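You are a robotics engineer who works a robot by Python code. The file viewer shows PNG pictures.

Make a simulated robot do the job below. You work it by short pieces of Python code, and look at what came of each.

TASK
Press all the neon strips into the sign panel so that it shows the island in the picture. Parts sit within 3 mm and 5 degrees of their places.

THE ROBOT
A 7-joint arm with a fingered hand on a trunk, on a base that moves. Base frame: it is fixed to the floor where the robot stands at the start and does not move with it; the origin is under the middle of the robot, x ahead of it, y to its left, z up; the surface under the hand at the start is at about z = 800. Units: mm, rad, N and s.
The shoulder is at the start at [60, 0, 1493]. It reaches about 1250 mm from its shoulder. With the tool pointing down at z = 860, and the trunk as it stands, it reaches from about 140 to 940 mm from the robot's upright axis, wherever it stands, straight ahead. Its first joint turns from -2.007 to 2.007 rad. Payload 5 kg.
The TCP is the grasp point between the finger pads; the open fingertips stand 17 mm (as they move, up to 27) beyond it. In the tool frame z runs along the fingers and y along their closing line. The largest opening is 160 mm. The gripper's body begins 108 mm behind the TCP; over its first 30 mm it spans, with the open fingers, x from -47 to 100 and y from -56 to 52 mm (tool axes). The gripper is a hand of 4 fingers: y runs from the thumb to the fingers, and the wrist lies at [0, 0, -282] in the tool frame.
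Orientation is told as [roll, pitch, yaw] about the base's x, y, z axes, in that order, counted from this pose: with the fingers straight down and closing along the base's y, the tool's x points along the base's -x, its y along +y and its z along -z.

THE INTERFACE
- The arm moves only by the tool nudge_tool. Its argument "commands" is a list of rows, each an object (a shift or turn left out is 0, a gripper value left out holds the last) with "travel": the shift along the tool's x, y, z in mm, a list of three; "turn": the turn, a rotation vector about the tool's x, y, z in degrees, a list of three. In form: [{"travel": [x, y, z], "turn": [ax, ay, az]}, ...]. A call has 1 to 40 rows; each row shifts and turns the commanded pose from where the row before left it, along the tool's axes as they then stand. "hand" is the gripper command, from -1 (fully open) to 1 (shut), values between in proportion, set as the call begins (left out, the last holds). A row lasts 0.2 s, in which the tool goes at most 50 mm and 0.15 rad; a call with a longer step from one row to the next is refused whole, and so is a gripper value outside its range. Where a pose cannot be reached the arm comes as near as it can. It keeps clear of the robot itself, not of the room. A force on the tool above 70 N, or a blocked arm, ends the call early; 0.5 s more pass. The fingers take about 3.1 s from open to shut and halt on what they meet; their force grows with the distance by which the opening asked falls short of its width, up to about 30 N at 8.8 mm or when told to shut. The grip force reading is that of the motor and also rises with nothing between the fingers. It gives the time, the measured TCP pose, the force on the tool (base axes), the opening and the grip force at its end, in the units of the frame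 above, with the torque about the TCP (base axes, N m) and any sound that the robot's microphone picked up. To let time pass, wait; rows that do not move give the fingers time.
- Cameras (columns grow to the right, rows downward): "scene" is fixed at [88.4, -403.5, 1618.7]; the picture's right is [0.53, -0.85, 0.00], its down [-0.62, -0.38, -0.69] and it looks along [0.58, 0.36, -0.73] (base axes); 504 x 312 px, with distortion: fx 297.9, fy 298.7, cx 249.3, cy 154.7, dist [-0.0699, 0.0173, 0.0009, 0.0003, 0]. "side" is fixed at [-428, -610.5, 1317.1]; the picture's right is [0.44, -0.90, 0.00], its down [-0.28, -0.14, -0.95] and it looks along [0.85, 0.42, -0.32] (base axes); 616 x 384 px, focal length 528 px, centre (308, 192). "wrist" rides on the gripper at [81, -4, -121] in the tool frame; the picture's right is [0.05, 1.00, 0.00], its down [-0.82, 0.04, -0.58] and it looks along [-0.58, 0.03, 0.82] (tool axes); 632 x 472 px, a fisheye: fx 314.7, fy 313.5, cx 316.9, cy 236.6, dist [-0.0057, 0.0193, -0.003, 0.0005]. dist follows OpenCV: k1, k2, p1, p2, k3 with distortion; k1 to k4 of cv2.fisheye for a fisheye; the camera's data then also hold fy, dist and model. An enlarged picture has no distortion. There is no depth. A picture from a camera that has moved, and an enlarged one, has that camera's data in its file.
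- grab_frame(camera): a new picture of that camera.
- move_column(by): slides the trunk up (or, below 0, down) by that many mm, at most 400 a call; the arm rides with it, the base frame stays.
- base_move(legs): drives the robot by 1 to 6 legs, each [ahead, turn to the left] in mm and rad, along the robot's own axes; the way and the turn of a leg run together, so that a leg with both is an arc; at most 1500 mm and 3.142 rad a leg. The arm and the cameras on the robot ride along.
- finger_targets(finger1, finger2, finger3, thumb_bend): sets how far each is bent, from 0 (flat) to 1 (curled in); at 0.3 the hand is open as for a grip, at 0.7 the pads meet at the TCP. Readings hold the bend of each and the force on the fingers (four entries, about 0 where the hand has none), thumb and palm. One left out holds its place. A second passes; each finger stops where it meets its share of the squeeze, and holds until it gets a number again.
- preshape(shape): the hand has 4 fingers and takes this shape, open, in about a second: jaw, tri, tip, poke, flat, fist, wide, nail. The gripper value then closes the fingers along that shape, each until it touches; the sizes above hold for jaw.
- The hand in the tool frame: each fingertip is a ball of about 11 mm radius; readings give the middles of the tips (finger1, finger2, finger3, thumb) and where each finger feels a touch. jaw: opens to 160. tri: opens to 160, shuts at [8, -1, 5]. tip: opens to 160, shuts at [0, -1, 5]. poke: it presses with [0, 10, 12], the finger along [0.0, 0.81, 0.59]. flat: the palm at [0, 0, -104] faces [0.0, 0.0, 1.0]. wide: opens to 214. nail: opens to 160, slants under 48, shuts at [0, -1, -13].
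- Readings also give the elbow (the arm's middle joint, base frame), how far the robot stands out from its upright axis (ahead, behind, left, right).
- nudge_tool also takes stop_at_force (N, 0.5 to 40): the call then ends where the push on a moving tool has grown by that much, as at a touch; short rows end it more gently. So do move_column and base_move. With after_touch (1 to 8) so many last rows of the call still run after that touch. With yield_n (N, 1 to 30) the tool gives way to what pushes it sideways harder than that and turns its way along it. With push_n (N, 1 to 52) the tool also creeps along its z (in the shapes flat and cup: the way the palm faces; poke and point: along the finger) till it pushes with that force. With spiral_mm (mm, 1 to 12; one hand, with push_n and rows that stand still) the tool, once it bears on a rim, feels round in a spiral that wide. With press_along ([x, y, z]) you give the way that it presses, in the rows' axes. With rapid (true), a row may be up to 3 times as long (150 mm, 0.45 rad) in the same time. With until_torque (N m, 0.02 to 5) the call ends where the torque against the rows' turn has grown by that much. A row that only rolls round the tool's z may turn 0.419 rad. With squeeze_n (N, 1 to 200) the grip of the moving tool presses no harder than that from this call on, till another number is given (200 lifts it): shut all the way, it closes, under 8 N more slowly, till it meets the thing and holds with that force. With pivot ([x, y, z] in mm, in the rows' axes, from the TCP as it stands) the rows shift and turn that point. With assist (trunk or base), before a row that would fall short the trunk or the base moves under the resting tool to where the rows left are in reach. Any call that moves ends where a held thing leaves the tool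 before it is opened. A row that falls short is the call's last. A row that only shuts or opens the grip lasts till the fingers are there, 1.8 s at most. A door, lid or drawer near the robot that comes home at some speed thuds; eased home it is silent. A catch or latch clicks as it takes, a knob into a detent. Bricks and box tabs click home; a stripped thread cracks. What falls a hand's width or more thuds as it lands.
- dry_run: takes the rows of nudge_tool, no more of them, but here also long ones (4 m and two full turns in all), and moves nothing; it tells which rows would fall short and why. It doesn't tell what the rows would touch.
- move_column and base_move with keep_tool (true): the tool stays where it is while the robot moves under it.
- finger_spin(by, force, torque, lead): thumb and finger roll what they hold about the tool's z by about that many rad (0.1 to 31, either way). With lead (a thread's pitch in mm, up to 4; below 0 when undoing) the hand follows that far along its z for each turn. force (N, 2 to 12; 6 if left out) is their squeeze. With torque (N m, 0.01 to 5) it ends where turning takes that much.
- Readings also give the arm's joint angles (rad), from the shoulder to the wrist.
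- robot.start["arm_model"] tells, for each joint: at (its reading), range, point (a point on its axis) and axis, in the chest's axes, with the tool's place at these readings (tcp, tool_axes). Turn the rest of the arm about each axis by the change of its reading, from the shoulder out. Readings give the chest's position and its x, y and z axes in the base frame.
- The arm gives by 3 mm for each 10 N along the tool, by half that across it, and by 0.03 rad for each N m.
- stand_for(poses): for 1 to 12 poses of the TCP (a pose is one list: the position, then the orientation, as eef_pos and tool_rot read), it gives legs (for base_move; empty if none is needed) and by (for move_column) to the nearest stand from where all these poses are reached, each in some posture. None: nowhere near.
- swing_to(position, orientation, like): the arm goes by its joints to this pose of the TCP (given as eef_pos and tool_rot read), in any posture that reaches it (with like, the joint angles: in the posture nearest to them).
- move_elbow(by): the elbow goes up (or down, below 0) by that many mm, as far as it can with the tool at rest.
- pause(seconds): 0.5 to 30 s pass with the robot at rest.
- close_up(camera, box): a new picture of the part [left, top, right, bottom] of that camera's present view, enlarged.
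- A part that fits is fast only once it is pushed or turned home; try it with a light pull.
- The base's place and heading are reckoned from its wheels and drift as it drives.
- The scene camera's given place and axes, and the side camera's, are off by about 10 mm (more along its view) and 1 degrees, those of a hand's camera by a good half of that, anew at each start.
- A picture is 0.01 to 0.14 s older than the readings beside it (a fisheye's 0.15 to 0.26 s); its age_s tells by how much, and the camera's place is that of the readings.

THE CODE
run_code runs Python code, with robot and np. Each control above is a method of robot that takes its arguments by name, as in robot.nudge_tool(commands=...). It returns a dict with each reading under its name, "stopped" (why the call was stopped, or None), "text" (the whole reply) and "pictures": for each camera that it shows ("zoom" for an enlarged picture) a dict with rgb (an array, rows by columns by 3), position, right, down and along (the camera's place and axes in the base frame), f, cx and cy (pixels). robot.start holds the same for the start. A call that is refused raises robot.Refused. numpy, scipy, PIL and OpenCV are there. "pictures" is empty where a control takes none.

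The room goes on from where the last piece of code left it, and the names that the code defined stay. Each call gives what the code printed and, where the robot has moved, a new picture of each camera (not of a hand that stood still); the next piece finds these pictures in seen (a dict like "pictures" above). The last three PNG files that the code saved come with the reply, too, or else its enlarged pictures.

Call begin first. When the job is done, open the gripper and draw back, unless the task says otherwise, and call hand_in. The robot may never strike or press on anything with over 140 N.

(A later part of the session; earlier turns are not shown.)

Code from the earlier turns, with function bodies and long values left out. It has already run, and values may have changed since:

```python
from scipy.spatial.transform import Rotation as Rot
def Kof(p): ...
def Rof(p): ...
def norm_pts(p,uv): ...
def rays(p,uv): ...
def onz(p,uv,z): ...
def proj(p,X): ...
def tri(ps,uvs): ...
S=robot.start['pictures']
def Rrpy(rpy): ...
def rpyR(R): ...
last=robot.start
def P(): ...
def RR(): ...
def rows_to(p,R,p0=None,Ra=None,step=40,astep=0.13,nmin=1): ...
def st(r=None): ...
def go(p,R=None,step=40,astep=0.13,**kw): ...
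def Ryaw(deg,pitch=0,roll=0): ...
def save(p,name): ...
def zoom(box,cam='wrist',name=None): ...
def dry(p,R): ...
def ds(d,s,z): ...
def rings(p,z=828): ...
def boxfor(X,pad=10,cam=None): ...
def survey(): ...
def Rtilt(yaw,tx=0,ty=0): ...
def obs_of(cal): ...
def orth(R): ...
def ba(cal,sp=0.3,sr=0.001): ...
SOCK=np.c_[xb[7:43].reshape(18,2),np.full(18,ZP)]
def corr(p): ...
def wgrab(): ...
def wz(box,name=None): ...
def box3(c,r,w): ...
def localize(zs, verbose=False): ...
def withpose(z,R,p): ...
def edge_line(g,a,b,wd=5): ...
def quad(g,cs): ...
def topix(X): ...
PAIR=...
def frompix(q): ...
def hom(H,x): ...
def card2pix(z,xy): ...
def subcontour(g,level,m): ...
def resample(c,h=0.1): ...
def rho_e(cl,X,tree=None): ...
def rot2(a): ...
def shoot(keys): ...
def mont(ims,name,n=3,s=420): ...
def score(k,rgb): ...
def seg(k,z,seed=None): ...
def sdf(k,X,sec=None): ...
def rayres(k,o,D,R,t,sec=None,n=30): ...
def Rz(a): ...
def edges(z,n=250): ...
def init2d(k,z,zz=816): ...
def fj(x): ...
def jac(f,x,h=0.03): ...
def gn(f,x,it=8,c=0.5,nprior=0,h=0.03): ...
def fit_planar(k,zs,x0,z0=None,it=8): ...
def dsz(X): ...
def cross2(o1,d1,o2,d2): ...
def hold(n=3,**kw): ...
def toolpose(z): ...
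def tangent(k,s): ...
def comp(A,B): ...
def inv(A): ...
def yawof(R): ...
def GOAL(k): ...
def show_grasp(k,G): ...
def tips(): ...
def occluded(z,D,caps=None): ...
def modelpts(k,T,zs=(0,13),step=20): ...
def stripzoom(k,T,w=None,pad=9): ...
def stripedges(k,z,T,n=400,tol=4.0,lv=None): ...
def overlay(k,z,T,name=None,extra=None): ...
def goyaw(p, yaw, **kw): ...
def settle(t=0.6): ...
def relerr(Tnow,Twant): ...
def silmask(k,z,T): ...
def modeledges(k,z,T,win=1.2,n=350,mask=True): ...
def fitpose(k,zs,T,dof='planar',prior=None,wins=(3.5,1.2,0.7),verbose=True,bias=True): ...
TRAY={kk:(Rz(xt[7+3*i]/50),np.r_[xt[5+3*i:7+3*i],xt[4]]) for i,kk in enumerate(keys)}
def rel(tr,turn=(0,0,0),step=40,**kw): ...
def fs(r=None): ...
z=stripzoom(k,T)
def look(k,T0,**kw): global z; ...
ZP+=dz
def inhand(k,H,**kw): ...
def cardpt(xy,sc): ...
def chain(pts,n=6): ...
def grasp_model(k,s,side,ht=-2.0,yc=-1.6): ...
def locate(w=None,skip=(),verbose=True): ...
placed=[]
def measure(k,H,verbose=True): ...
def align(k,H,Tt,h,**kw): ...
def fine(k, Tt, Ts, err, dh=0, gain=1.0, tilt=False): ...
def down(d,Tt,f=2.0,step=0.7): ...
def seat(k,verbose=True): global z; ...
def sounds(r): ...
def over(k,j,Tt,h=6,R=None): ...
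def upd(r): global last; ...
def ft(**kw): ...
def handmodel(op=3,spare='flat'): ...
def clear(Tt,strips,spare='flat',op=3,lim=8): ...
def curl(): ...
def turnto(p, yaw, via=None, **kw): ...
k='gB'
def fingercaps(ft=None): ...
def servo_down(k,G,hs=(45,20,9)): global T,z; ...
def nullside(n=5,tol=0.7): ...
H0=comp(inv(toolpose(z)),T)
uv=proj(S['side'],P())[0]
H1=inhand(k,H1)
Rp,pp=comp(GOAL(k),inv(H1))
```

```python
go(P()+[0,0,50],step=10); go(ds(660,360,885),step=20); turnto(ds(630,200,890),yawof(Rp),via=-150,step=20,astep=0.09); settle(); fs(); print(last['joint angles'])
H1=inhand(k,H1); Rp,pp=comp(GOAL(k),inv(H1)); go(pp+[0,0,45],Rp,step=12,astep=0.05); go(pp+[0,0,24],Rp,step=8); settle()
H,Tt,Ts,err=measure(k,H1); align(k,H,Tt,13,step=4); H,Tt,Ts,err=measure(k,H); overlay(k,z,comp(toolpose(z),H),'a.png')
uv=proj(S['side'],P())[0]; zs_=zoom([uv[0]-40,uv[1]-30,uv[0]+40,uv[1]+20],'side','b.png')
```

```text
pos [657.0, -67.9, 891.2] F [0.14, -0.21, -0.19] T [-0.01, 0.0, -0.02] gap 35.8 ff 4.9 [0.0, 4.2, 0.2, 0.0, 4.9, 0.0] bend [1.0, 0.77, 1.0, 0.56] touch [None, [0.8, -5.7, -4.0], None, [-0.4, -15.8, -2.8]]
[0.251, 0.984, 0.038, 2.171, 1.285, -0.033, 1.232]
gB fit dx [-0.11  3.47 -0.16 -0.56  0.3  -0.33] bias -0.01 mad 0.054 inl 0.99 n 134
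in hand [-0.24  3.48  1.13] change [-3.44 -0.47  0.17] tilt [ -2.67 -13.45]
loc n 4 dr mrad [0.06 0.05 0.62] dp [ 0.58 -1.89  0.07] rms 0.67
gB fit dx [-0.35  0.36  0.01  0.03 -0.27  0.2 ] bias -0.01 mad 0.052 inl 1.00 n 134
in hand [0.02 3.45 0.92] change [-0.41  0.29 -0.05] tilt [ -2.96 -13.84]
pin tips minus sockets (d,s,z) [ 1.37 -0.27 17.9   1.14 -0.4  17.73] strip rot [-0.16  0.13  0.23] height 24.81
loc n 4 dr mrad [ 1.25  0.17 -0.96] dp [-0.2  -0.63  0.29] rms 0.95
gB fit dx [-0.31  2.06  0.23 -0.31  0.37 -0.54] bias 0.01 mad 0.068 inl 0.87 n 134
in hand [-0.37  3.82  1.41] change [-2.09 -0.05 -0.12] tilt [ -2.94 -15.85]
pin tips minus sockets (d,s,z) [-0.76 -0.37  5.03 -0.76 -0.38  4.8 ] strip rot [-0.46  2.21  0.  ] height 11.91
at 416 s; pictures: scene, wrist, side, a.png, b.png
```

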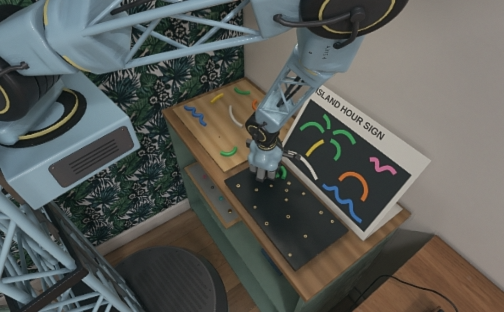

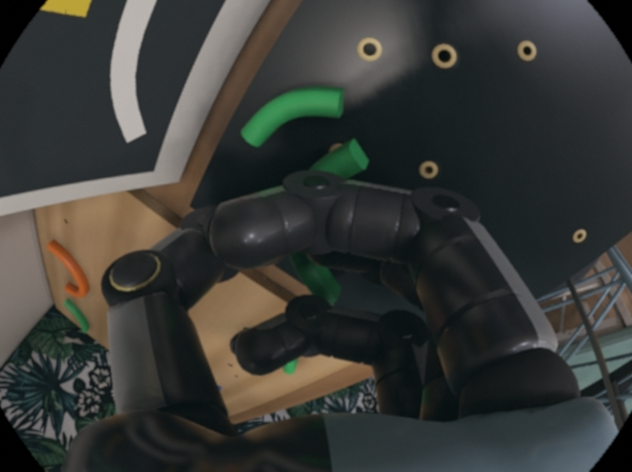

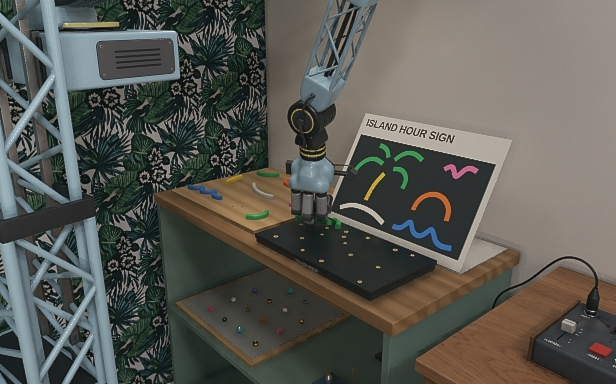

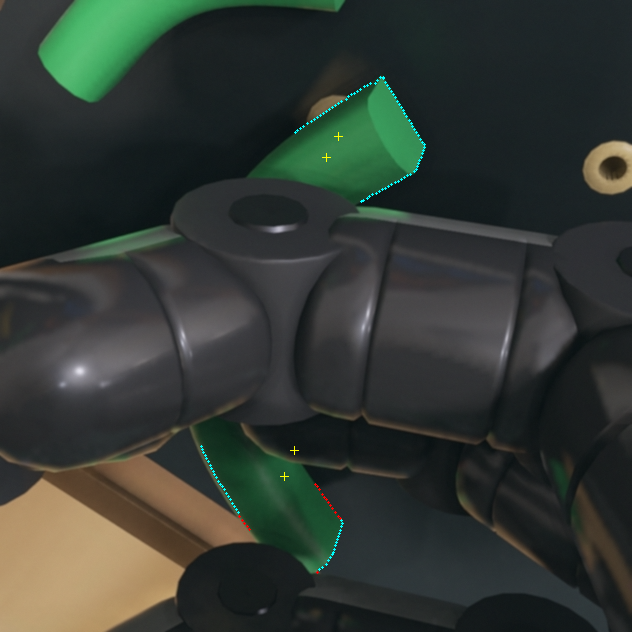

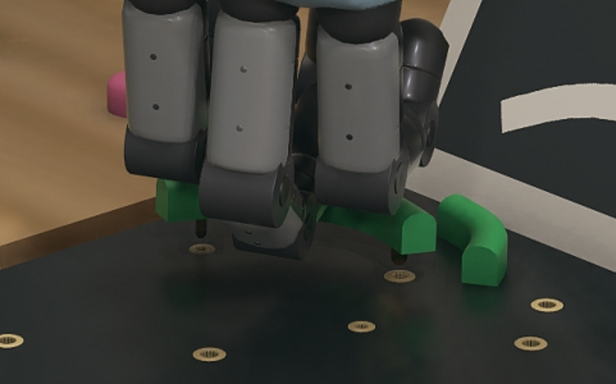

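```python
fine(k,Tt,Ts,err,dh=-2.5); H,Tt,Ts,err=measure(k,H)
for i in range(3):
    if np.abs(err[:,:2]).max()<0.25: break
    fine(k,Tt,Ts,err); H,Tt,Ts,err=measure(k,H)
down(Ts[1][2]-ZP-4.0,Tt,f=1.8,step=0.6); H,Tt,Ts,err=measure(k,H); overlay(k,z,comp(toolpose(z),H),'a.png')
uv=proj(S['side'],P())[0]; zs_=zoom([uv[0]-40,uv[1]-30,uv[0]+40,uv[1]+20],'side','b.png')
```

```text
loc n 4 dr mrad [-0.93  0.38 -1.09] dp [ 1.15 -0.48  1.24] rms 0.63
gB fit dx [-0.35  0.94  0.02 -0.05 -0.1   0.13] bias 0.02 mad 0.066 inl 0.90 n 133
in hand [-0.28  3.86  1.26] change [-0.98  0.2  -0.02] tilt [ -3.13 -16.79]
pin tips minus sockets (d,s,z) [-0.71 -0.73  3.01 -0.72 -0.74  2.6 ] strip rot [-0.73  3.25  0.01] height 9.79
loc n 5 dr mrad [0.27 0.86 0.53] dp [ 0.11 -2.71  0.72] rms 0.36
gB fit dx [-0.66  0.91 -0.01 -0.03 -0.29  0.16] bias 0.01 mad 0.064 inl 0.91 n 133
in hand [-0.    3.88  1.07] change [-0.99  0.51 -0.06] tilt [ -3.63 -17.73]
pin tips minus sockets (d,s,z) [ 0.7  -0.28  3.09  0.69 -0.29  1.97] strip rot [-1.46  4.23 -0.03] height 9.51
loc n 5 dr mrad [0.59 1.58 0.69] dp [ 0.23 -2.68  0.7 ] rms 0.48
gB fit dx [-0.26  0.77 -0.01 -0.06 -0.16  0.3 ] bias -0.00 mad 0.066 inl 0.90 n 134
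in hand [0.13 3.89 0.75] change [-0.8   0.15  0.01] tilt [ -3.77 -18.48]
pin tips minus sockets (d,s,z) [ 0.66 -0.53  3.5   0.64 -0.56  2.21] strip rot [-1.7   5.03 -0.02] height 9.82
loc n 5 dr mrad [-0.37  1.55 -0.27] dp [-0.33 -1.02 -0.82] rms 0.55
gB fit dx [-0.35  1.12  0.02 -0.11 -0.21  0.38] bias -0.01 mad 0.057 inl 0.88 n 134
in hand [0.3  3.94 0.34] change [-1.17  0.18  0.  ] tilt [ -3.93 -19.58]
pin tips minus sockets (d,s,z) [-1.03  0.22  3.95 -1.08  0.17  2.41] strip rot [-2.03  6.01 -0.01] height 10.14
STOP stopped in row 9: the force on the tool changed by as much as was asked; the commanded pose now lies on the row's line, as far along as the tool got
pos [662.1, -95.0, 831.1] F [0.13, -0.06, 0.29] T [0.01, 0.02, -0.03] gap 36.0 ff 5.0 [0.1, 4.4, 0.1, 0.0, 5.2, 0.0] bend [1.0, 0.78, 1.0, 0.56] touch [None, [0.7, -5.1, -5.1], None, [0.6, -17.0, -1.9]]
loc n 5 dr mrad [-0.39  1.23 -1.43] dp [ 0.42 -1.41  0.21] rms 0.43
gB fit dx [ 0.45  3.56 -0.03 -0.23  0.3   0.47] bias -0.02 mad 0.061 inl 0.87 n 130
in hand [-0.06  4.   -0.14] change [-3.44 -0.93  0.44] tilt [ -2.91 -22.79]
pin tips minus sockets (d,s,z) [-1.06  0.3   0.21 -1.14  0.25 -0.3 ] strip rot [-1.56  9.62  0.05] height 6.85
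at 424 s; pictures: scene, wrist, side, a.png, b.png
```

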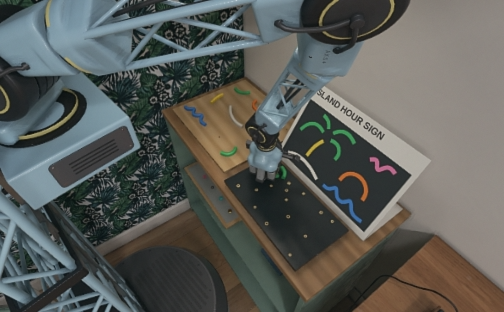

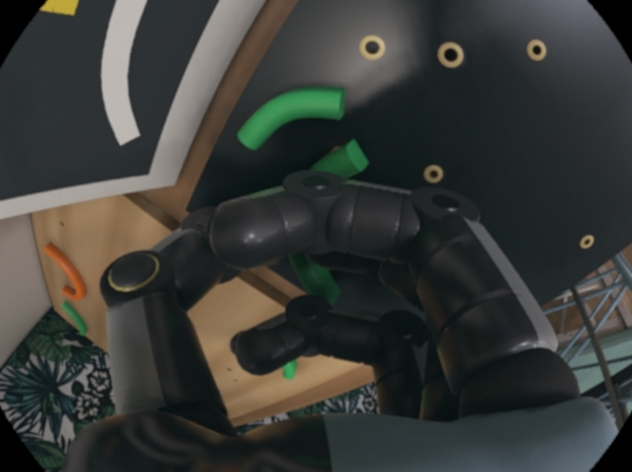

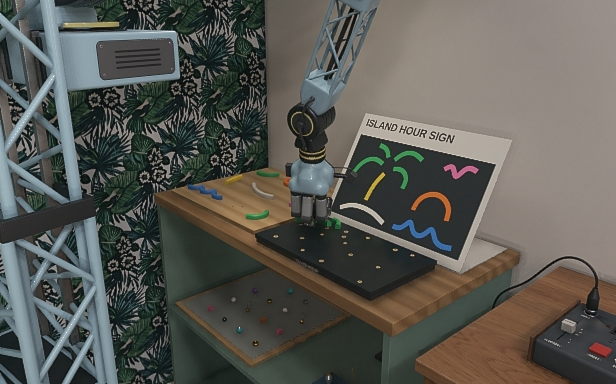

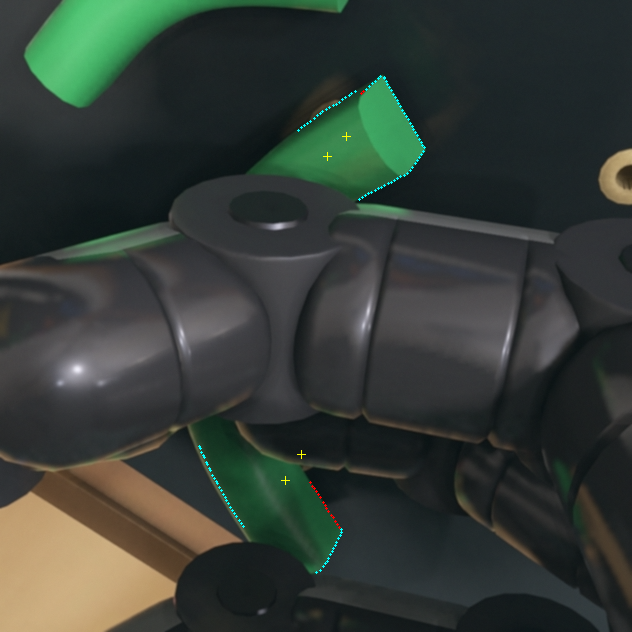

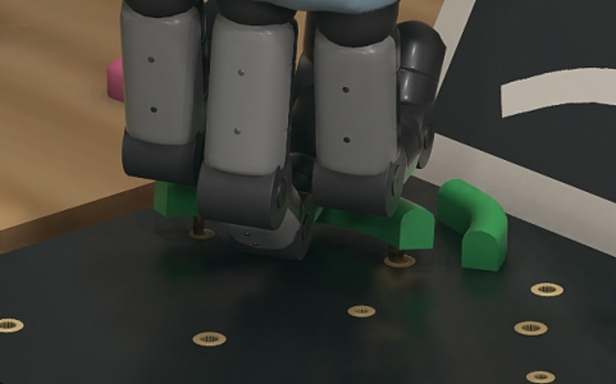

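```python
sh=np.r_[-err.mean(0)[:2]*0.95,-0.4]; rel(Tt[0].T@sh,step=0.4); settle(0.5); fs(); H,Tt,Ts,err=measure(k,H)
uv=proj(S['side'],P())[0]; zs_=zoom([uv[0]-40,uv[1]-30,uv[0]+40,uv[1]+20],'side','b.png')
```

```text
pos [662.7, -95.2, 830.7] F [-0.03, 0.29, -0.33] T [-0.03, -0.01, 0.0] gap 36.2 ff 5.0 [0.0, 4.7, 0.0, 0.0, 5.3, 0.0] bend [1.0, 0.78, 1.0, 0.56] touch [None, [0.9, -6.3, -5.6], None, [0.9, -16.8, -0.9]]
loc n 4 dr mrad [-0.54  0.89 -1.39] dp [ 0.36 -1.25  0.42] rms 0.63
gB fit dx [-0.49  2.07  0.03 -0.21 -0.26  0.71] bias -0.02 mad 0.049 inl 0.87 n 127
in hand [ 0.13  4.07 -0.9 ] change [-2.12  0.17  0.04] tilt [ -3.04 -24.71]
pin tips minus sockets (d,s,z) [-0.86 -0.01  0.92 -1.   -0.1   0.11] strip rot [-2.05 11.66  0.07] height 7.36
at 425 s; pictures: scene, wrist, side, b.png
```

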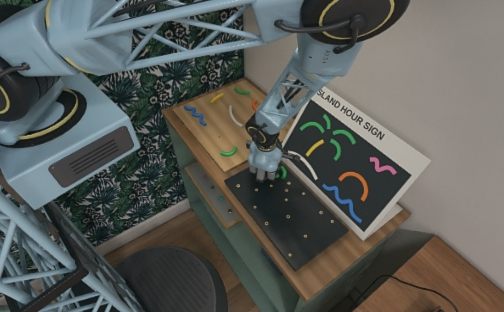

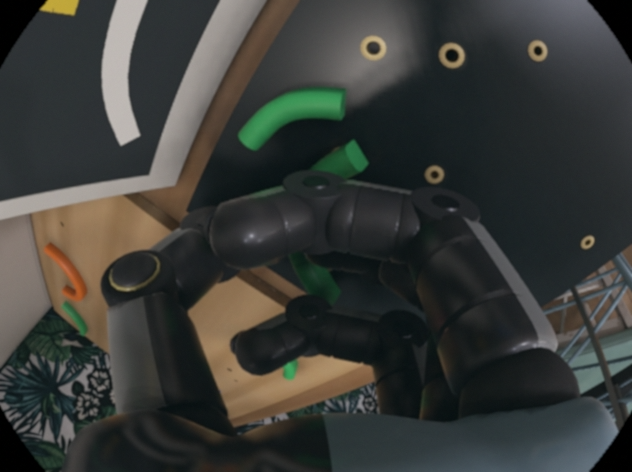

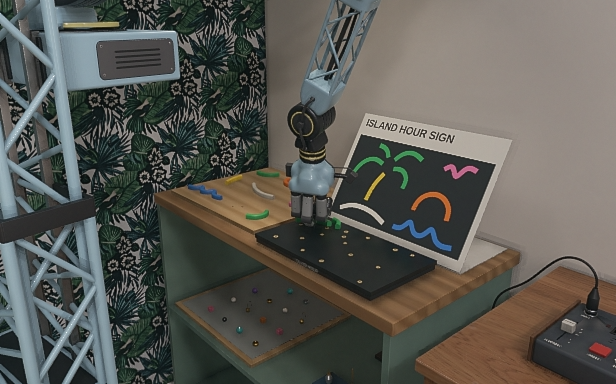

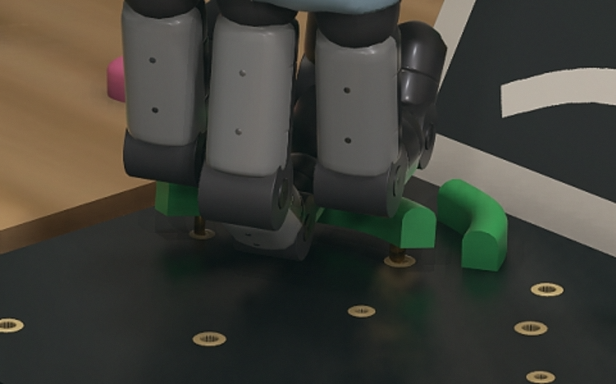

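```python
r=upd(robot.finger_targets(finger2=0.83)); fs(); print(last['fingertips']); H,Tt,Ts,err=measure(k,H)
```

```text
pos [662.6, -95.2, 830.9] F [-0.1, -0.1, 0.37] T [0.0, 0.01, 0.0] gap 34.8 ff 0.0 [0.1, 0.0, 0.1, 0.1, 0.1, 0.0] bend [1.0, 0.79, 1.0, 0.57] touch None
[[30.8, -25.0, -52.3], [-0.3, -2.4, -12.5], [-30.7, -24.8, -53.2], [-0.5, -24.2, -13.0]]
loc n 5 dr mrad [-0.63  0.7  -1.36] dp [ 0.41 -1.39  0.15] rms 0.43
gB fit dx [ 5.48 -4.67 -1.38  0.02 -3.65  4.13] bias -0.01 mad 0.131 inl 0.81 n 108
in hand [ 3.52  3.58 -5.22] change [ 5.54 -4.27  2.18] tilt [  1.74 -19.63]
pin tips minus sockets (d,s,z) [ 0.26 -2.93  2.11  1.43 -2.47  7.02] strip rot [ 3.52  6.97 -0.84] height 11.50
at 426 s; pictures: scene, wrist, side, 732_zoom.png, 733_zoom.png, 736_zoom.png
```

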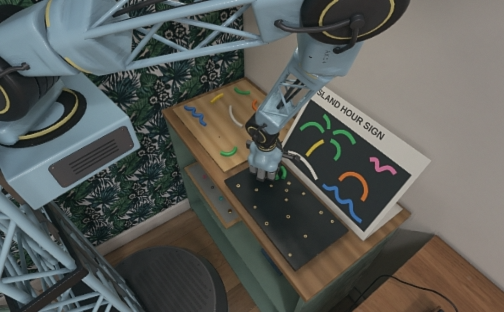

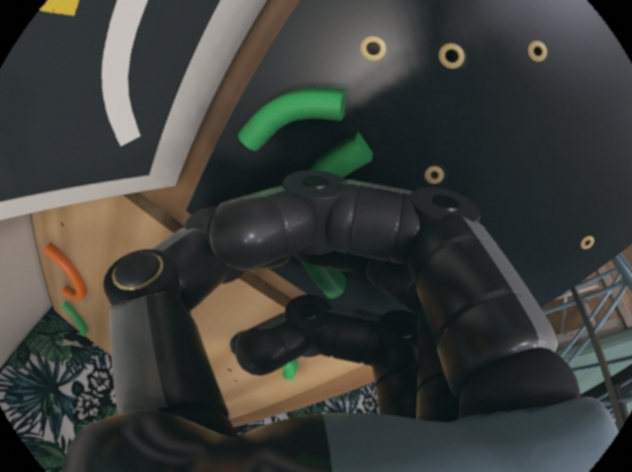

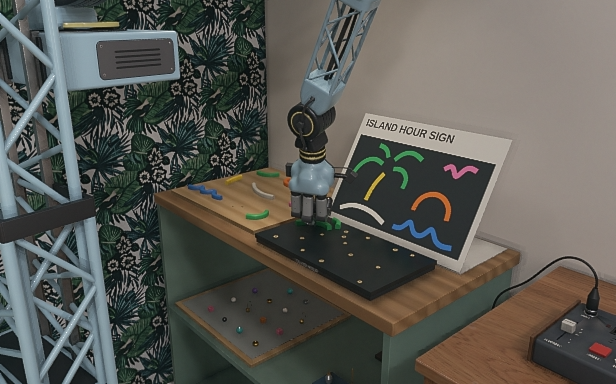

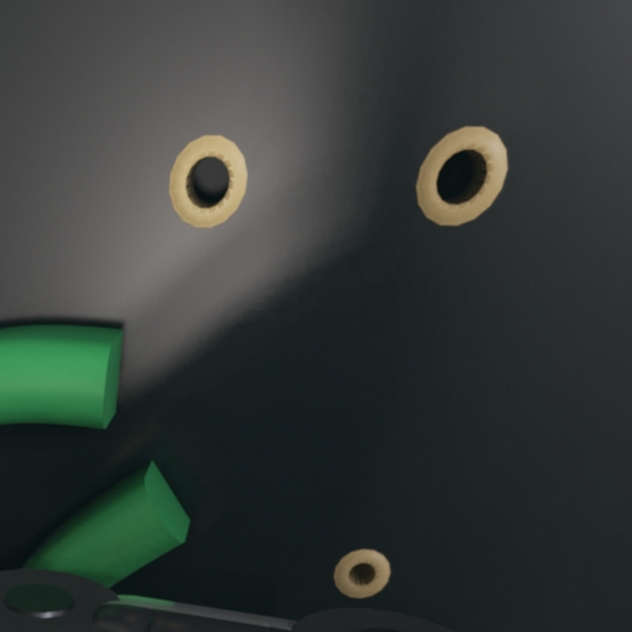

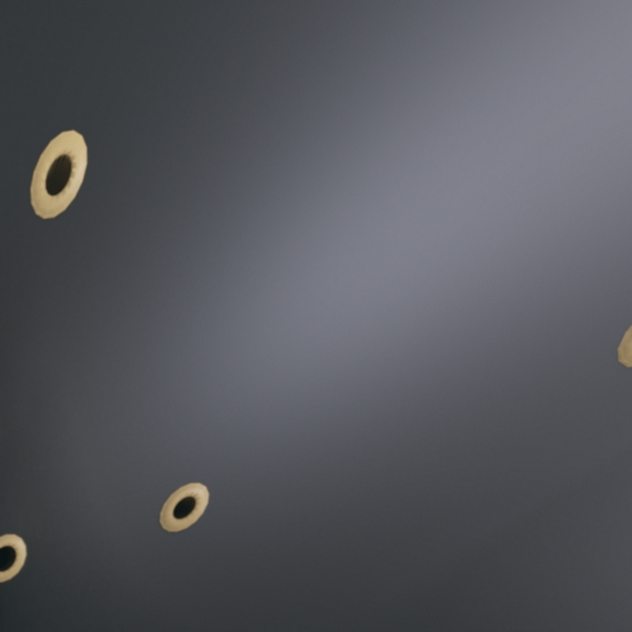

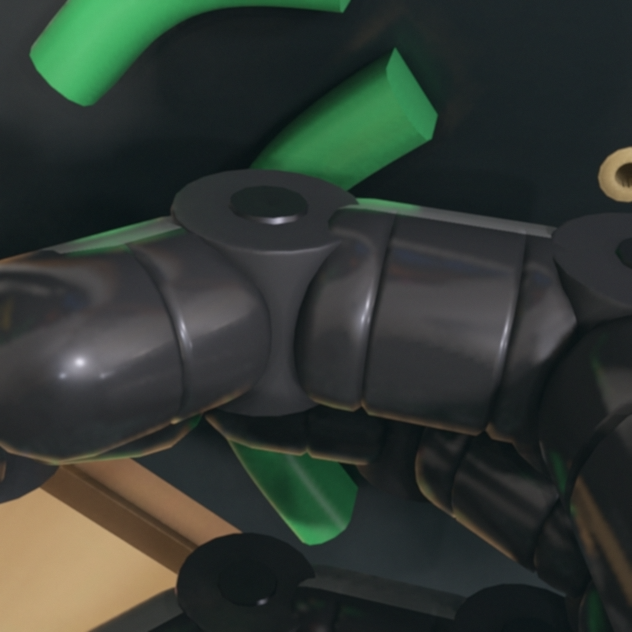

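```python
uv=proj(S['side'],P())[0]; zs_=zoom([uv[0]-40,uv[1]-30,uv[0]+40,uv[1]+20],'side','b.png')
Ts,Tt=seat(k); overlay(k,z,Ts,'a.png'); print(np.degrees(Rot.from_matrix(Ts[0]).as_rotvec()))
```

```text
gB fit dx [-0.22  0.11  0.64 -0.18  0.04 -0.6 ] bias 0.02 mad 0.044 inl 0.94 n 139
gB seat: pins minus sockets [ 0.14  0.15 -0.48 -0.5  -0.23 -0.72] n 4
[-0.22  0.11  0.64]
at 426 s; pictures: b.png, a.png
```

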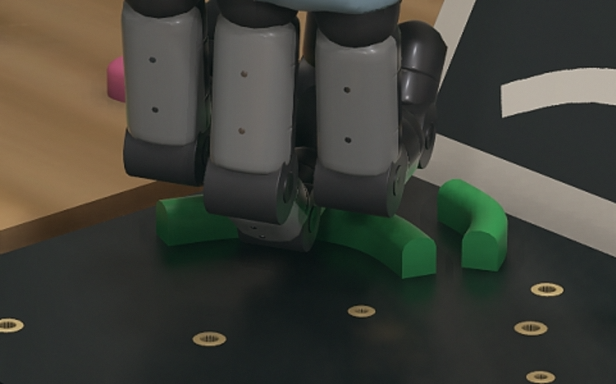

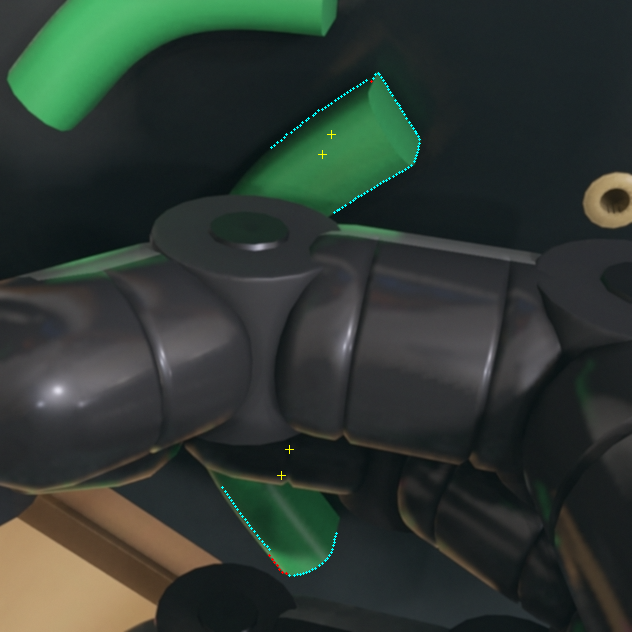

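```python
def here(k=None):
    wl,n=locate(skip=[k] if k else [],verbose=False); return toolpose(wl)
def press(k,pts=None,force=9,R=None,fi=3):
    pts=[SOCK[j] for j in PAIR[k]] if pts is None else pts
    for X in pts:
        Tt=here(k); Rr=Tt[0] if R is None else R; tip=np.array([0,tips()[fi][1],tips()[fi][2]+11.5])
        p=np.r_[X[:2],ZP+13.3+4]-Rr@tip; c=clear((Rr,p-[0,0,5]),{},'curl' if tips()[0][1]<0 else 'flat',op=0,lim=4)
        if c: print('too close',c); continue
        e,a=relerr(Tt,(Rr,p)); rel(e,a,step=10,stop_at_force=6)
        r=upd(robot.nudge_tool(commands=[{'travel':[0,0,0.8]}]*14,stop_at_force=force)); print('press',r['stopped'] and 'force',r['contact_force'],r.get('touch'),r['finger forces'])
        r=upd(robot.nudge_tool(commands=[{'travel':[0,0,-4]}]*3)); settle(0.5)
go(P()+[0,0,22],step=6); go(P(),Ryaw(99),astep=0.05); settle(); fs()
press(k)
go(P()+[0,0,25],step=10); settle(); Ts,Tt=seat(k)
```

```text
pos [664.1, -94.2, 855.0] F [-0.09, 0.16, -0.18] T [0.05, -0.01, -0.02] gap 34.3 ff 0.1 [0.0, 0.1, 0.1, 0.1, 0.0, 0.0] bend [1.0, 0.79, 1.0, 0.57] touch None
   >>> heard: snap at 435.1
press force [1.1, -1.1, 3.2] [None, None, None, [-0.8, -19.2, -6.4]] [0.0, 0.0, 0.1, 0.0, 4.9, 0.0]
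press force [0.2, -0.8, 2.1] None [0.0, 0.0, 0.0, 0.0, 0.0, 0.0]
gB fit dx [-0.27 -0.08  0.67 -0.09 -0.14  1.11] bias 0.09 mad 0.029 inl 1.00 n 272
gB seat: pins minus sockets [ 0.3   0.03  1.28 -0.36 -0.36  0.95] n 3
at 446 s; pictures: scene, wrist, side, 753_zoom.png, 761_zoom.png, 762_zoom.png
```

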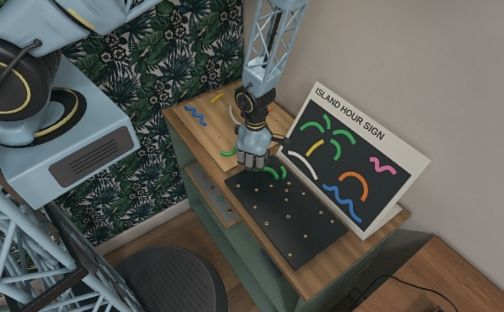

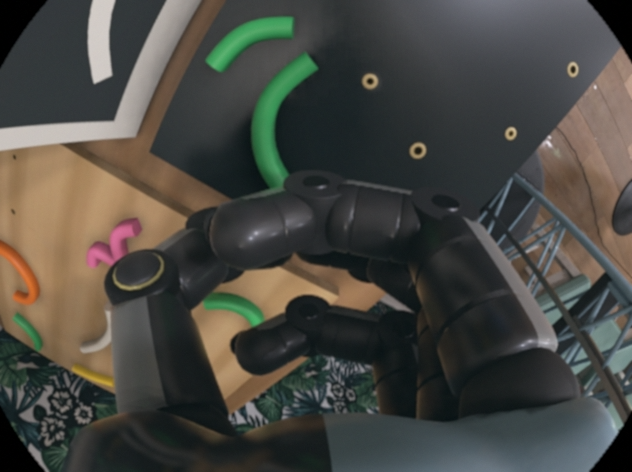

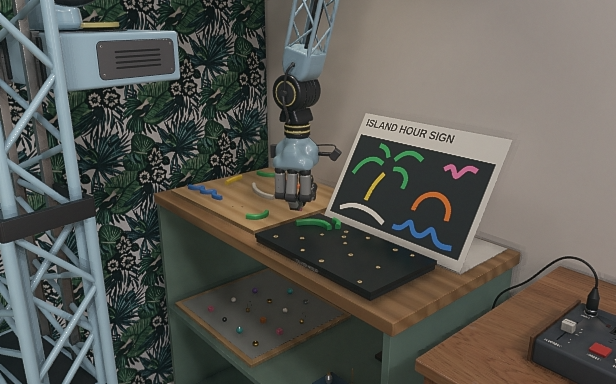

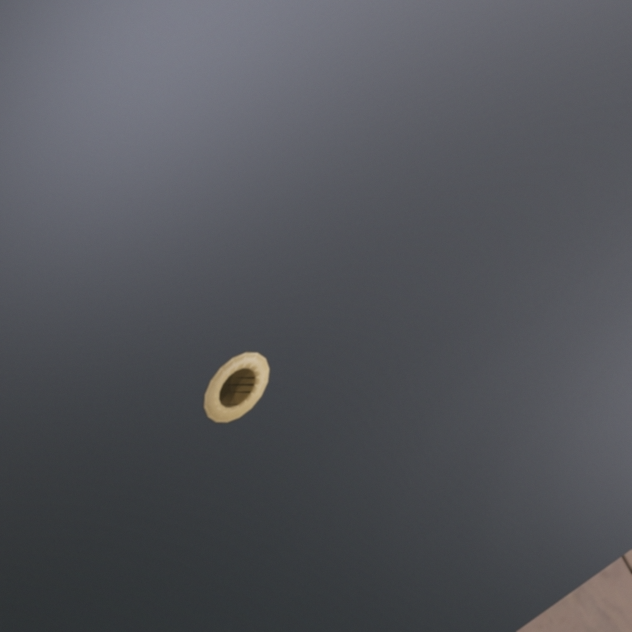

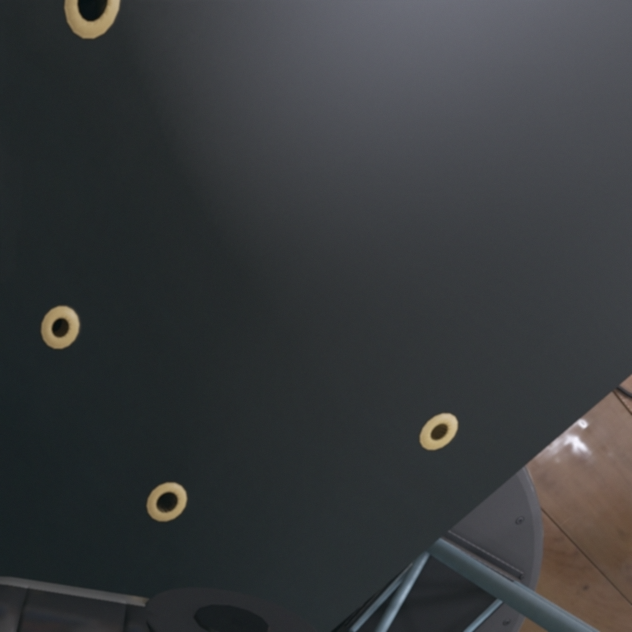

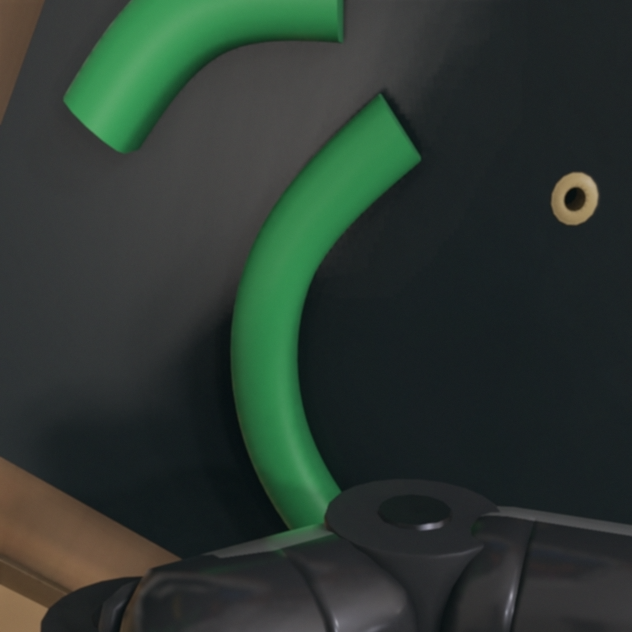

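```python
placed.append('gB')
def curl(h=0.81):
    hold(1,hand=h,squeeze_n=200); settle(1.5)
    for i in range(12):
        r=upd(robot.finger_targets(finger1=1.0,finger3=1.0)); r=settle(1.0)
        if min(r['bend'][0],r['bend'][2])>0.985: break
    r=settle(2.0); print('curled',i,r['bend'],r['fingertips'])
go(ds(620,230,930),step=25); turnto(ds(660,480,940),-82,via=179); print(last['joint angles'])
for tg in (0.88,0.91):
    curl(); hold(1,squeeze_n=4)
    r=ft(finger2=tg)
    for i in range(2): r=settle(0.6); print(r['fingertips'][1],r['fingertips'][3])
r=ft(finger2=0.3); r=settle(0.6); print(r['fingertips'][1],r['fingertips'][3])
curl()
```

```text
[0.302, 1.129, 0.735, 1.995, 1.756, -0.668, -2.105]
curled 2 [1.0, 0.71, 1.0, 0.59] [[30.7, -24.1, -53.2], [-0.3, 18.1, -11.1], [-30.2, -25.6, -51.9], [-0.3, -19.9, -14.0]]
{'finger2': 0.88} [1.0, 0.73, 1.0, 0.58] [[30.7, -24.1, -53.2], [-0.4, 12.6, -12.5], [-30.2, -25.6, -51.9], [-0.8, -20.0, -13.7]] [0.1, 0.1, 0.0, 0.0, 0.1, 0.1]
[0.2, 9.2, -12.7] [-0.8, -20.0, -13.7]
[0.1, 7.1, -13.5] [-0.8, -20.0, -13.7]
curled 2 [1.0, 0.72, 1.0, 0.59] [[30.0, -24.9, -52.3], [0.3, 17.7, -11.2], [-29.1, -24.5, -52.7], [-0.5, -20.4, -13.3]]
{'finger2': 0.91} [1.0, 0.75, 1.0, 0.57] [[30.0, -24.9, -52.3], [-0.7, 9.8, -16.4], [-29.1, -24.5, -52.7], [0.5, -19.9, -14.1]] [0.0, 0.0, 0.1, 0.0, 0.0, 0.0]
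[0.1, 8.3, -17.7] [0.5, -19.9, -14.1]
[0.2, 3.3, -18.1] [0.5, -19.9, -14.1]
{'finger2': 0.3} [1.0, 0.74, 1.0, 0.58] [[30.0, -24.9, -52.3], [0.6, 10.7, -12.7], [-29.1, -24.5, -52.7], [0.5, -19.9, -14.1]] [0.0, 0.0, 0.0, 0.1, 0.1, 0.1]
[1.0, 15.5, -9.9] [0.1, -20.7, -13.4]
curled 11 [0.57, 0.72, 1.0, 0.54] [[30.4, 24.1, 19.8], [-0.1, 18.4, -12.7], [-29.3, -24.5, -51.6], [-0.2, -20.3, -14.5]]
at 512 s; pictures: scene, wrist, side
```

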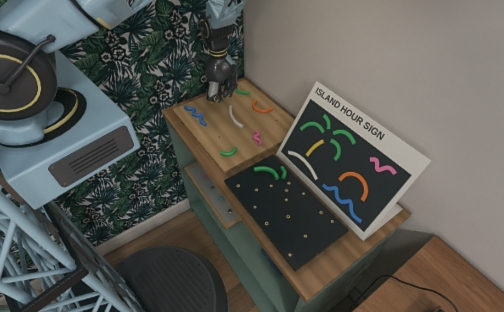

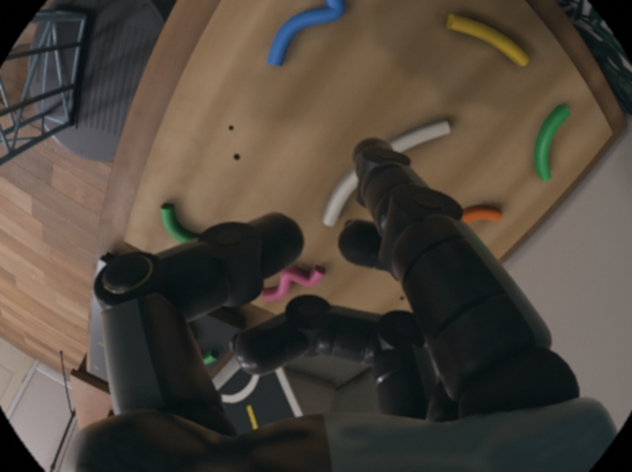

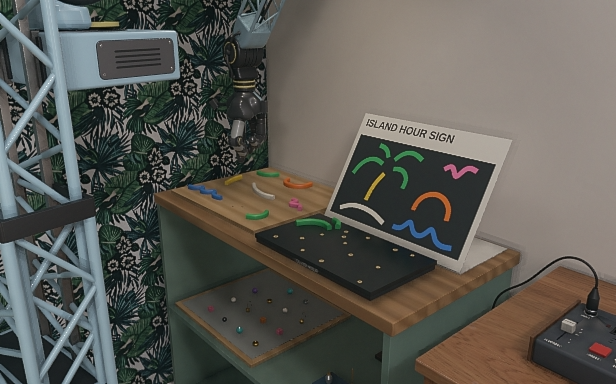

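```python
print(last['elbow'],dsz(last['elbow']),last['finger forces'],last.get('touch'))
hold(1,hand=0.6,squeeze_n=200); settle(2.0); print(last['bend'],last['fingertips'])
r=upd(robot.move_elbow(by=150)); st(); print(r['joint angles'],dsz(r['elbow']))
```

```text
[644.8, -74.4, 1575.7] [[ 620.99  188.88 1575.7 ]] [0.0, 0.0, 0.0, 0.0, 0.0, 0.0] None
[0.01, 0.67, 0.02, 0.52] [[30.6, 124.8, -14.7], [-0.2, 26.5, -12.4], [-29.8, 123.4, -13.4], [0.1, -28.7, -14.6]]
t 516.8 pos [793.7, 177.3, 939.1] rpy [  0.    -0.17 -82.16] F [-1.1, 0.0, 0.1] T [0.0, 0.02, -0.02] gap 33.1 ff 0.2 stop None
[-0.105, 0.939, 0.234, 1.997, 2.417, -0.29, -2.559] [[ 559.14  341.15 1657.1 ]]
at 517 s; pictures: scene, wrist, side
```

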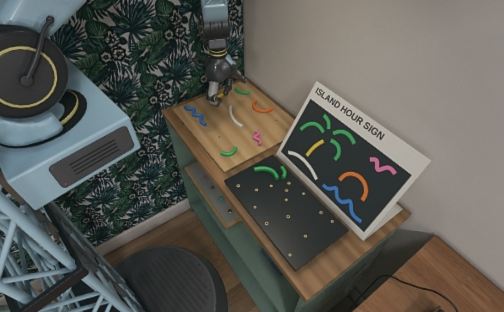

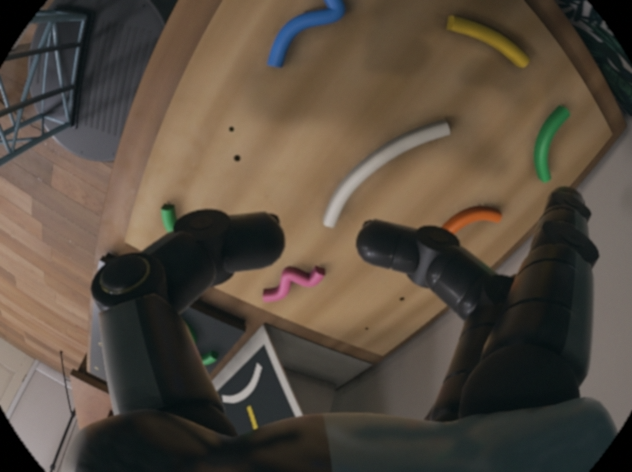

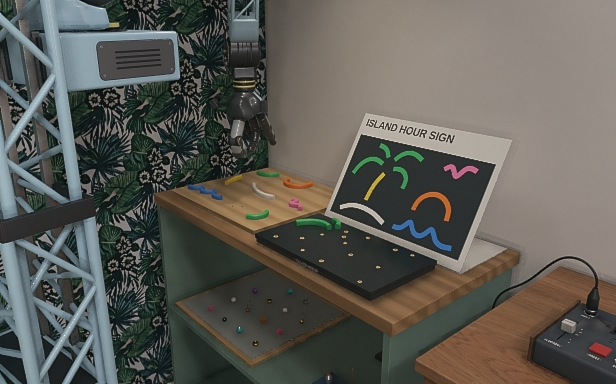

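```python
def neutral(p,yaw,q7):
    R=Ryaw(yaw); q=list(last['joint angles']); like=[q[0],q[1],0,q[3],0,0.15,q7]
    r=upd(robot.swing_to(position=[float(x) for x in p],orientation=[float(x) for x in rpyR(R)],like=like)); st(); print(r['joint angles'],dsz(r['elbow']))
go(ds(600,450,1020),step=30); neutral(ds(600,450,1020),-82,-0.1)
curl(); 
k='gA'; yc=-1.6; G=grasp_model(k,0.5,-1,yc=yc); Rg,pg=comp(TRAY[k],G); print(yawof(Rg),clear((Rg,pg),{},'curl',lim=40))
```

```text
t 524.0 pos [729.5, 173.8, 1019.7] rpy [ -0.17   0.06 -81.99] F [-0.4, -0.4, 0.5] T [0.02, 0.01, 0.03] gap 33.1 ff 0.1 stop None
[-0.241, 0.717, 0.07, 2.201, -0.201, 0.232, 0.126] [[ 481.56  365.1  1741.7 ]]
curled 2 [1.0, 0.71, 1.0, 0.6] [[29.7, -24.9, -53.6], [-0.1, 17.8, -12.6], [-29.8, -25.1, -53.0], [0.4, -20.3, -13.1]]
-81.86526240249506 {'body:wallL': 32.4, 'spare:wallB': 38.3}
at 536 s; pictures: scene, wrist, side
```

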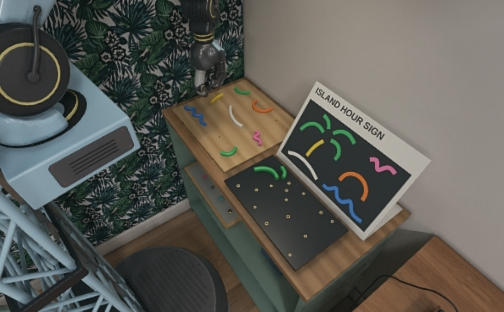

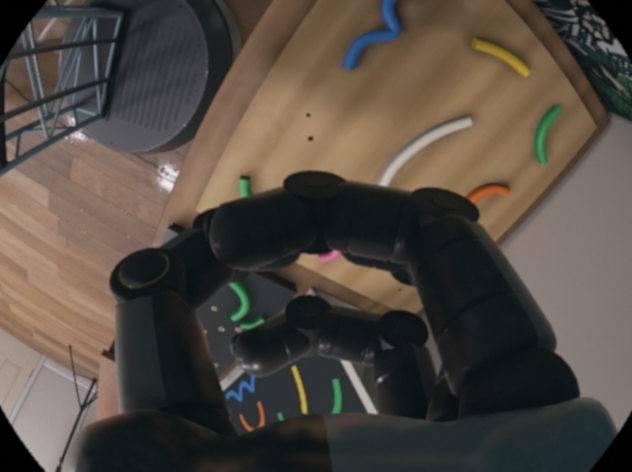

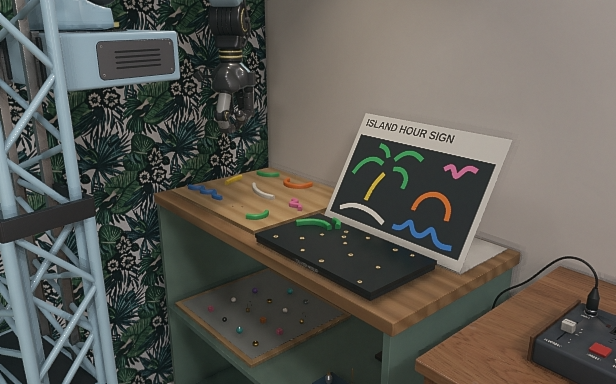

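```python
G=grasp_model(k,0.5,-1,yc=-0.6); Rg,pg=comp(TRAY[k],G)
go(pg+[-15,0,110],Rg,step=25); go(pg+[0,0,70],Rg,step=15,stop_at_force=8); settle(); print(last['joint angles'],dsz(last['elbow']))
servo_down(k,G,(35,17))
rel([0,0,10],step=2.5,stop_at_force=3); settle(); T=look(k,TRAY[k]); e,a=relerr(toolpose(z),comp(T,G)); print('err',e,a); fs()
rel([e[0],e[1],0],a); r=rel([0,0,12],step=1,stop_at_force=2.0); settle(); fs(); print(last['fingertips'])
T=look(k,TRAY[k]); e,a=relerr(toolpose(z),comp(T,G)); print('err',e,a); overlay(k,z,T,'a.png')
uv=proj(S['side'],P())[0]; zs_=zoom([uv[0]-40,uv[1]-30,uv[0]+40,uv[1]+20],'side','b.png')
```

```text
[-0.288, 1.237, 0.117, 1.312, -0.201, 0.592, 0.126] [[ 586.18  440.47 1516.9 ]]
gA fit dx [ 0.    0.    0.85  0.16 -3.13  0.15] bias 0.12 mad 0.049 inl 0.94 n 127
err [-2.07 -1.68 70.02] [ 0.75  0.16 -1.02]
gA fit dx [ 0.    0.    0.48  0.09 -2.95  0.19] bias 0.09 mad 0.029 inl 0.91 n 99
err [-0.88  0.77 35.68] [ 0.06 -0.17  0.35]
gA fit dx [ 0.    0.    0.19  1.45 -2.   -1.28] bias -0.01 mad 0.062 inl 0.85 n 116
err [ 1.6   0.43 17.34] [-0.34 -0.02  0.64]
gA fit dx [ 0.    0.    0.44  0.01 -1.62 -1.29] bias 0.02 mad 0.067 inl 0.88 n 121
err [0.52 0.29 7.63] [ 0.02  0.1  -0.17]
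pos [1002.4, 236.5, 816.4] F [-0.1, 0.21, 0.23] T [0.01, 0.01, -0.02] gap 34.2 ff 0.1 [0.0, 0.0, 0.0, 0.0, 0.0, 0.0] bend [1.0, 0.71, 1.0, 0.59] touch None
STOP stopped in row 10: the force on the tool changed by as much as was asked; the commanded pose now lies on the row's line, as far along as the tool got
pos [1004.7, 237.9, 810.9] F [0.44, -0.1, 1.3] T [0.03, 0.01, 0.0] gap 34.5 ff 0.1 [0.0, 0.2, 0.0, 0.0, 1.0, 0.1] bend [1.0, 0.71, 1.0, 0.59] touch [None, None, None, [-0.2, -17.8, -2.4]]
[[29.7, -24.9, -53.6], [-0.1, 17.8, -12.6], [-29.8, -25.1, -53.0], [0.1, -20.1, -14.2]]
gA fit dx [-0.   -0.   -0.61  0.42 -0.5  -0.05] bias 0.01 mad 0.100 inl 0.87 n 142
err [ 1.67 -0.78  0.03] [0.04 0.12 0.78]
at 552 s; pictures: scene, wrist, side, a.png, b.png
```

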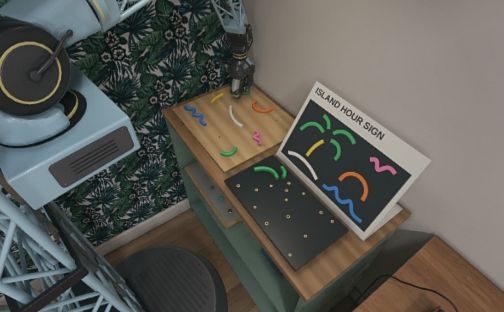

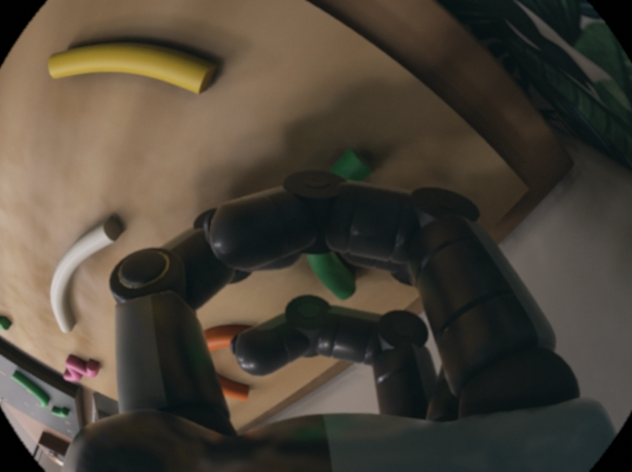

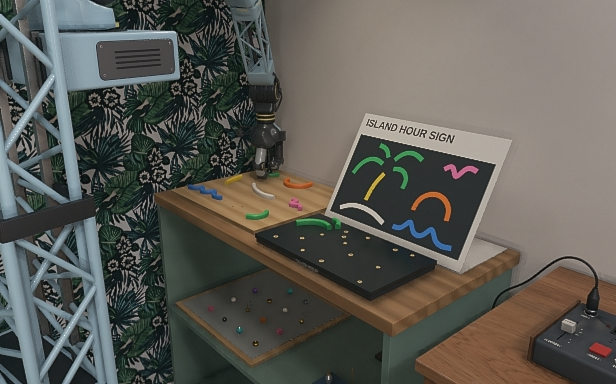

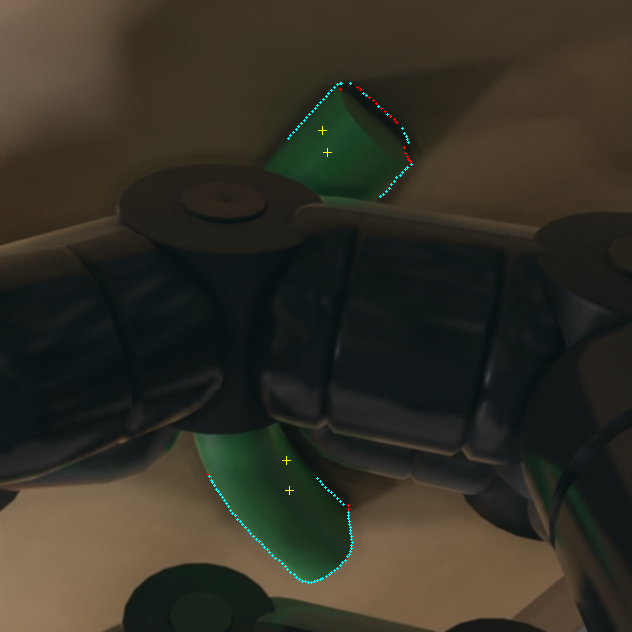

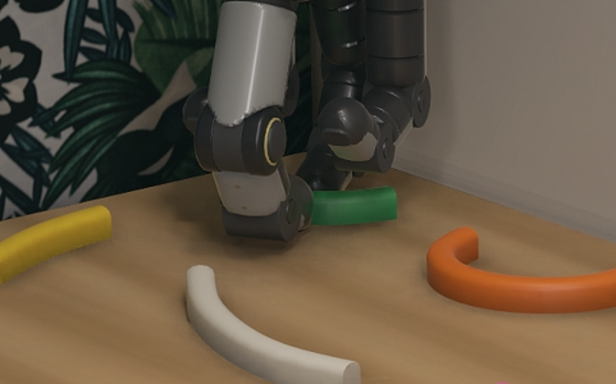

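```python
rel([0.8,0.8,-0.3]); hold(1,squeeze_n=12); settle(); fs()
r=upd(robot.finger_targets(finger2=0.87)); fs(); settle(1.5); fs(); print(last['fingertips']); nullside(3,0.9)
T=look(k,TRAY[k]); H0=comp(inv(toolpose(z)),T); print(H0[1])
rel([0,0,-3.5],step=1.5); settle(1.0); fs(); H1=inhand(k,H0); settle(5); fs(); print(last['fingertips']); H1=inhand(k,H1); overlay(k,z,comp(toolpose(z),H1),'a.png')
```

```text
pos [1005.6, 238.7, 810.4] F [0.17, 0.01, 0.72] T [0.03, 0.03, 0.0] gap 34.4 ff 0.5 [0.0, 0.1, 0.0, 0.0, 0.6, 0.0] bend [1.0, 0.71, 1.0, 0.58] touch [None, None, None, [0.6, -17.1, -3.4]]
pos [1006.5, 239.2, 811.9] F [1.15, 0.09, 2.25] T [-0.02, 0.0, -0.04] gap 34.8 ff 2.1 [0.0, 3.6, 0.0, 0.0, 1.0, 0.0] bend [1.0, 0.74, 1.0, 0.58] touch [None, [0.2, 7.6, -3.6], None, [0.8, -10.8, -8.8]]
pos [1006.3, 239.2, 812.0] F [1.16, 0.23, 3.1] T [-0.01, 0.04, 0.0] gap 34.5 ff 1.8 [0.1, 3.2, 0.0, 0.0, 1.3, 0.1] bend [1.0, 0.74, 1.0, 0.58] touch [None, [0.2, 7.0, -3.6], None, [1.2, -9.6, -9.1]]
[[29.7, -24.9, -53.6], [0.4, 11.1, -9.8], [-29.8, -25.1, -53.0], [0.3, -20.8, -14.5]]
pos [1006.2, 239.1, 812.2] F [0.82, 0.33, 3.44] T [0.02, -0.05, -0.03] gap 34.7 ff 2.8 [0.1, 3.8, 0.1, 0.0, 1.2, 0.0] bend [1.0, 0.74, 1.0, 0.58] touch [None, [0.5, 6.5, -3.5], None, [0.9, -10.2, -9.4]]
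gA fit dx [-0.   -0.   -0.85 -0.58 -0.95  1.25] bias 0.03 mad 0.092 inl 0.91 n 140
[ 1.42  8.19 -0.81]
pos [1006.3, 239.5, 814.9] F [1.33, 0.4, 1.07] T [-0.01, 0.02, 0.0] gap 34.7 ff 1.9 [0.0, 3.0, 0.1, 0.0, 1.2, 0.1] bend [1.0, 0.74, 1.0, 0.59] touch [None, [1.5, 0.6, -4.8], None, [1.0, -10.7, -4.1]]
gA fit dx [ 1.55 -9.89  0.86 -0.69 -0.08  0.56] bias -0.07 mad 0.056 inl 0.89 n 142
in hand [ 1.44  7.5  -1.37] change [-10.02   0.11  -0.83] tilt [-0.41 -9.91]
pos [1006.2, 239.4, 815.2] F [1.95, 0.53, 2.07] T [0.01, 0.01, 0.02] gap 34.4 ff 2.0 [0.0, 3.5, 0.0, 0.0, 0.9, 0.0] bend [1.0, 0.74, 1.0, 0.59] touch [None, [-1.3, -0.3, -5.4], None, [1.0, -10.5, -3.1]]
[[29.7, -24.9, -53.6], [0.2, 8.1, -8.0], [-29.8, -25.1, -53.0], [-0.2, -22.6, -13.9]]
gA fit dx [ 0.55 -1.8   0.11  0.13 -0.36 -0.55] bias -0.02 mad 0.053 inl 0.99 n 140
in hand [ 1.07  7.58 -0.82] change [-1.86  0.29 -0.11] tilt [ -0.71 -11.73]
at 564 s; pictures: scene, wrist, side, a.png
```

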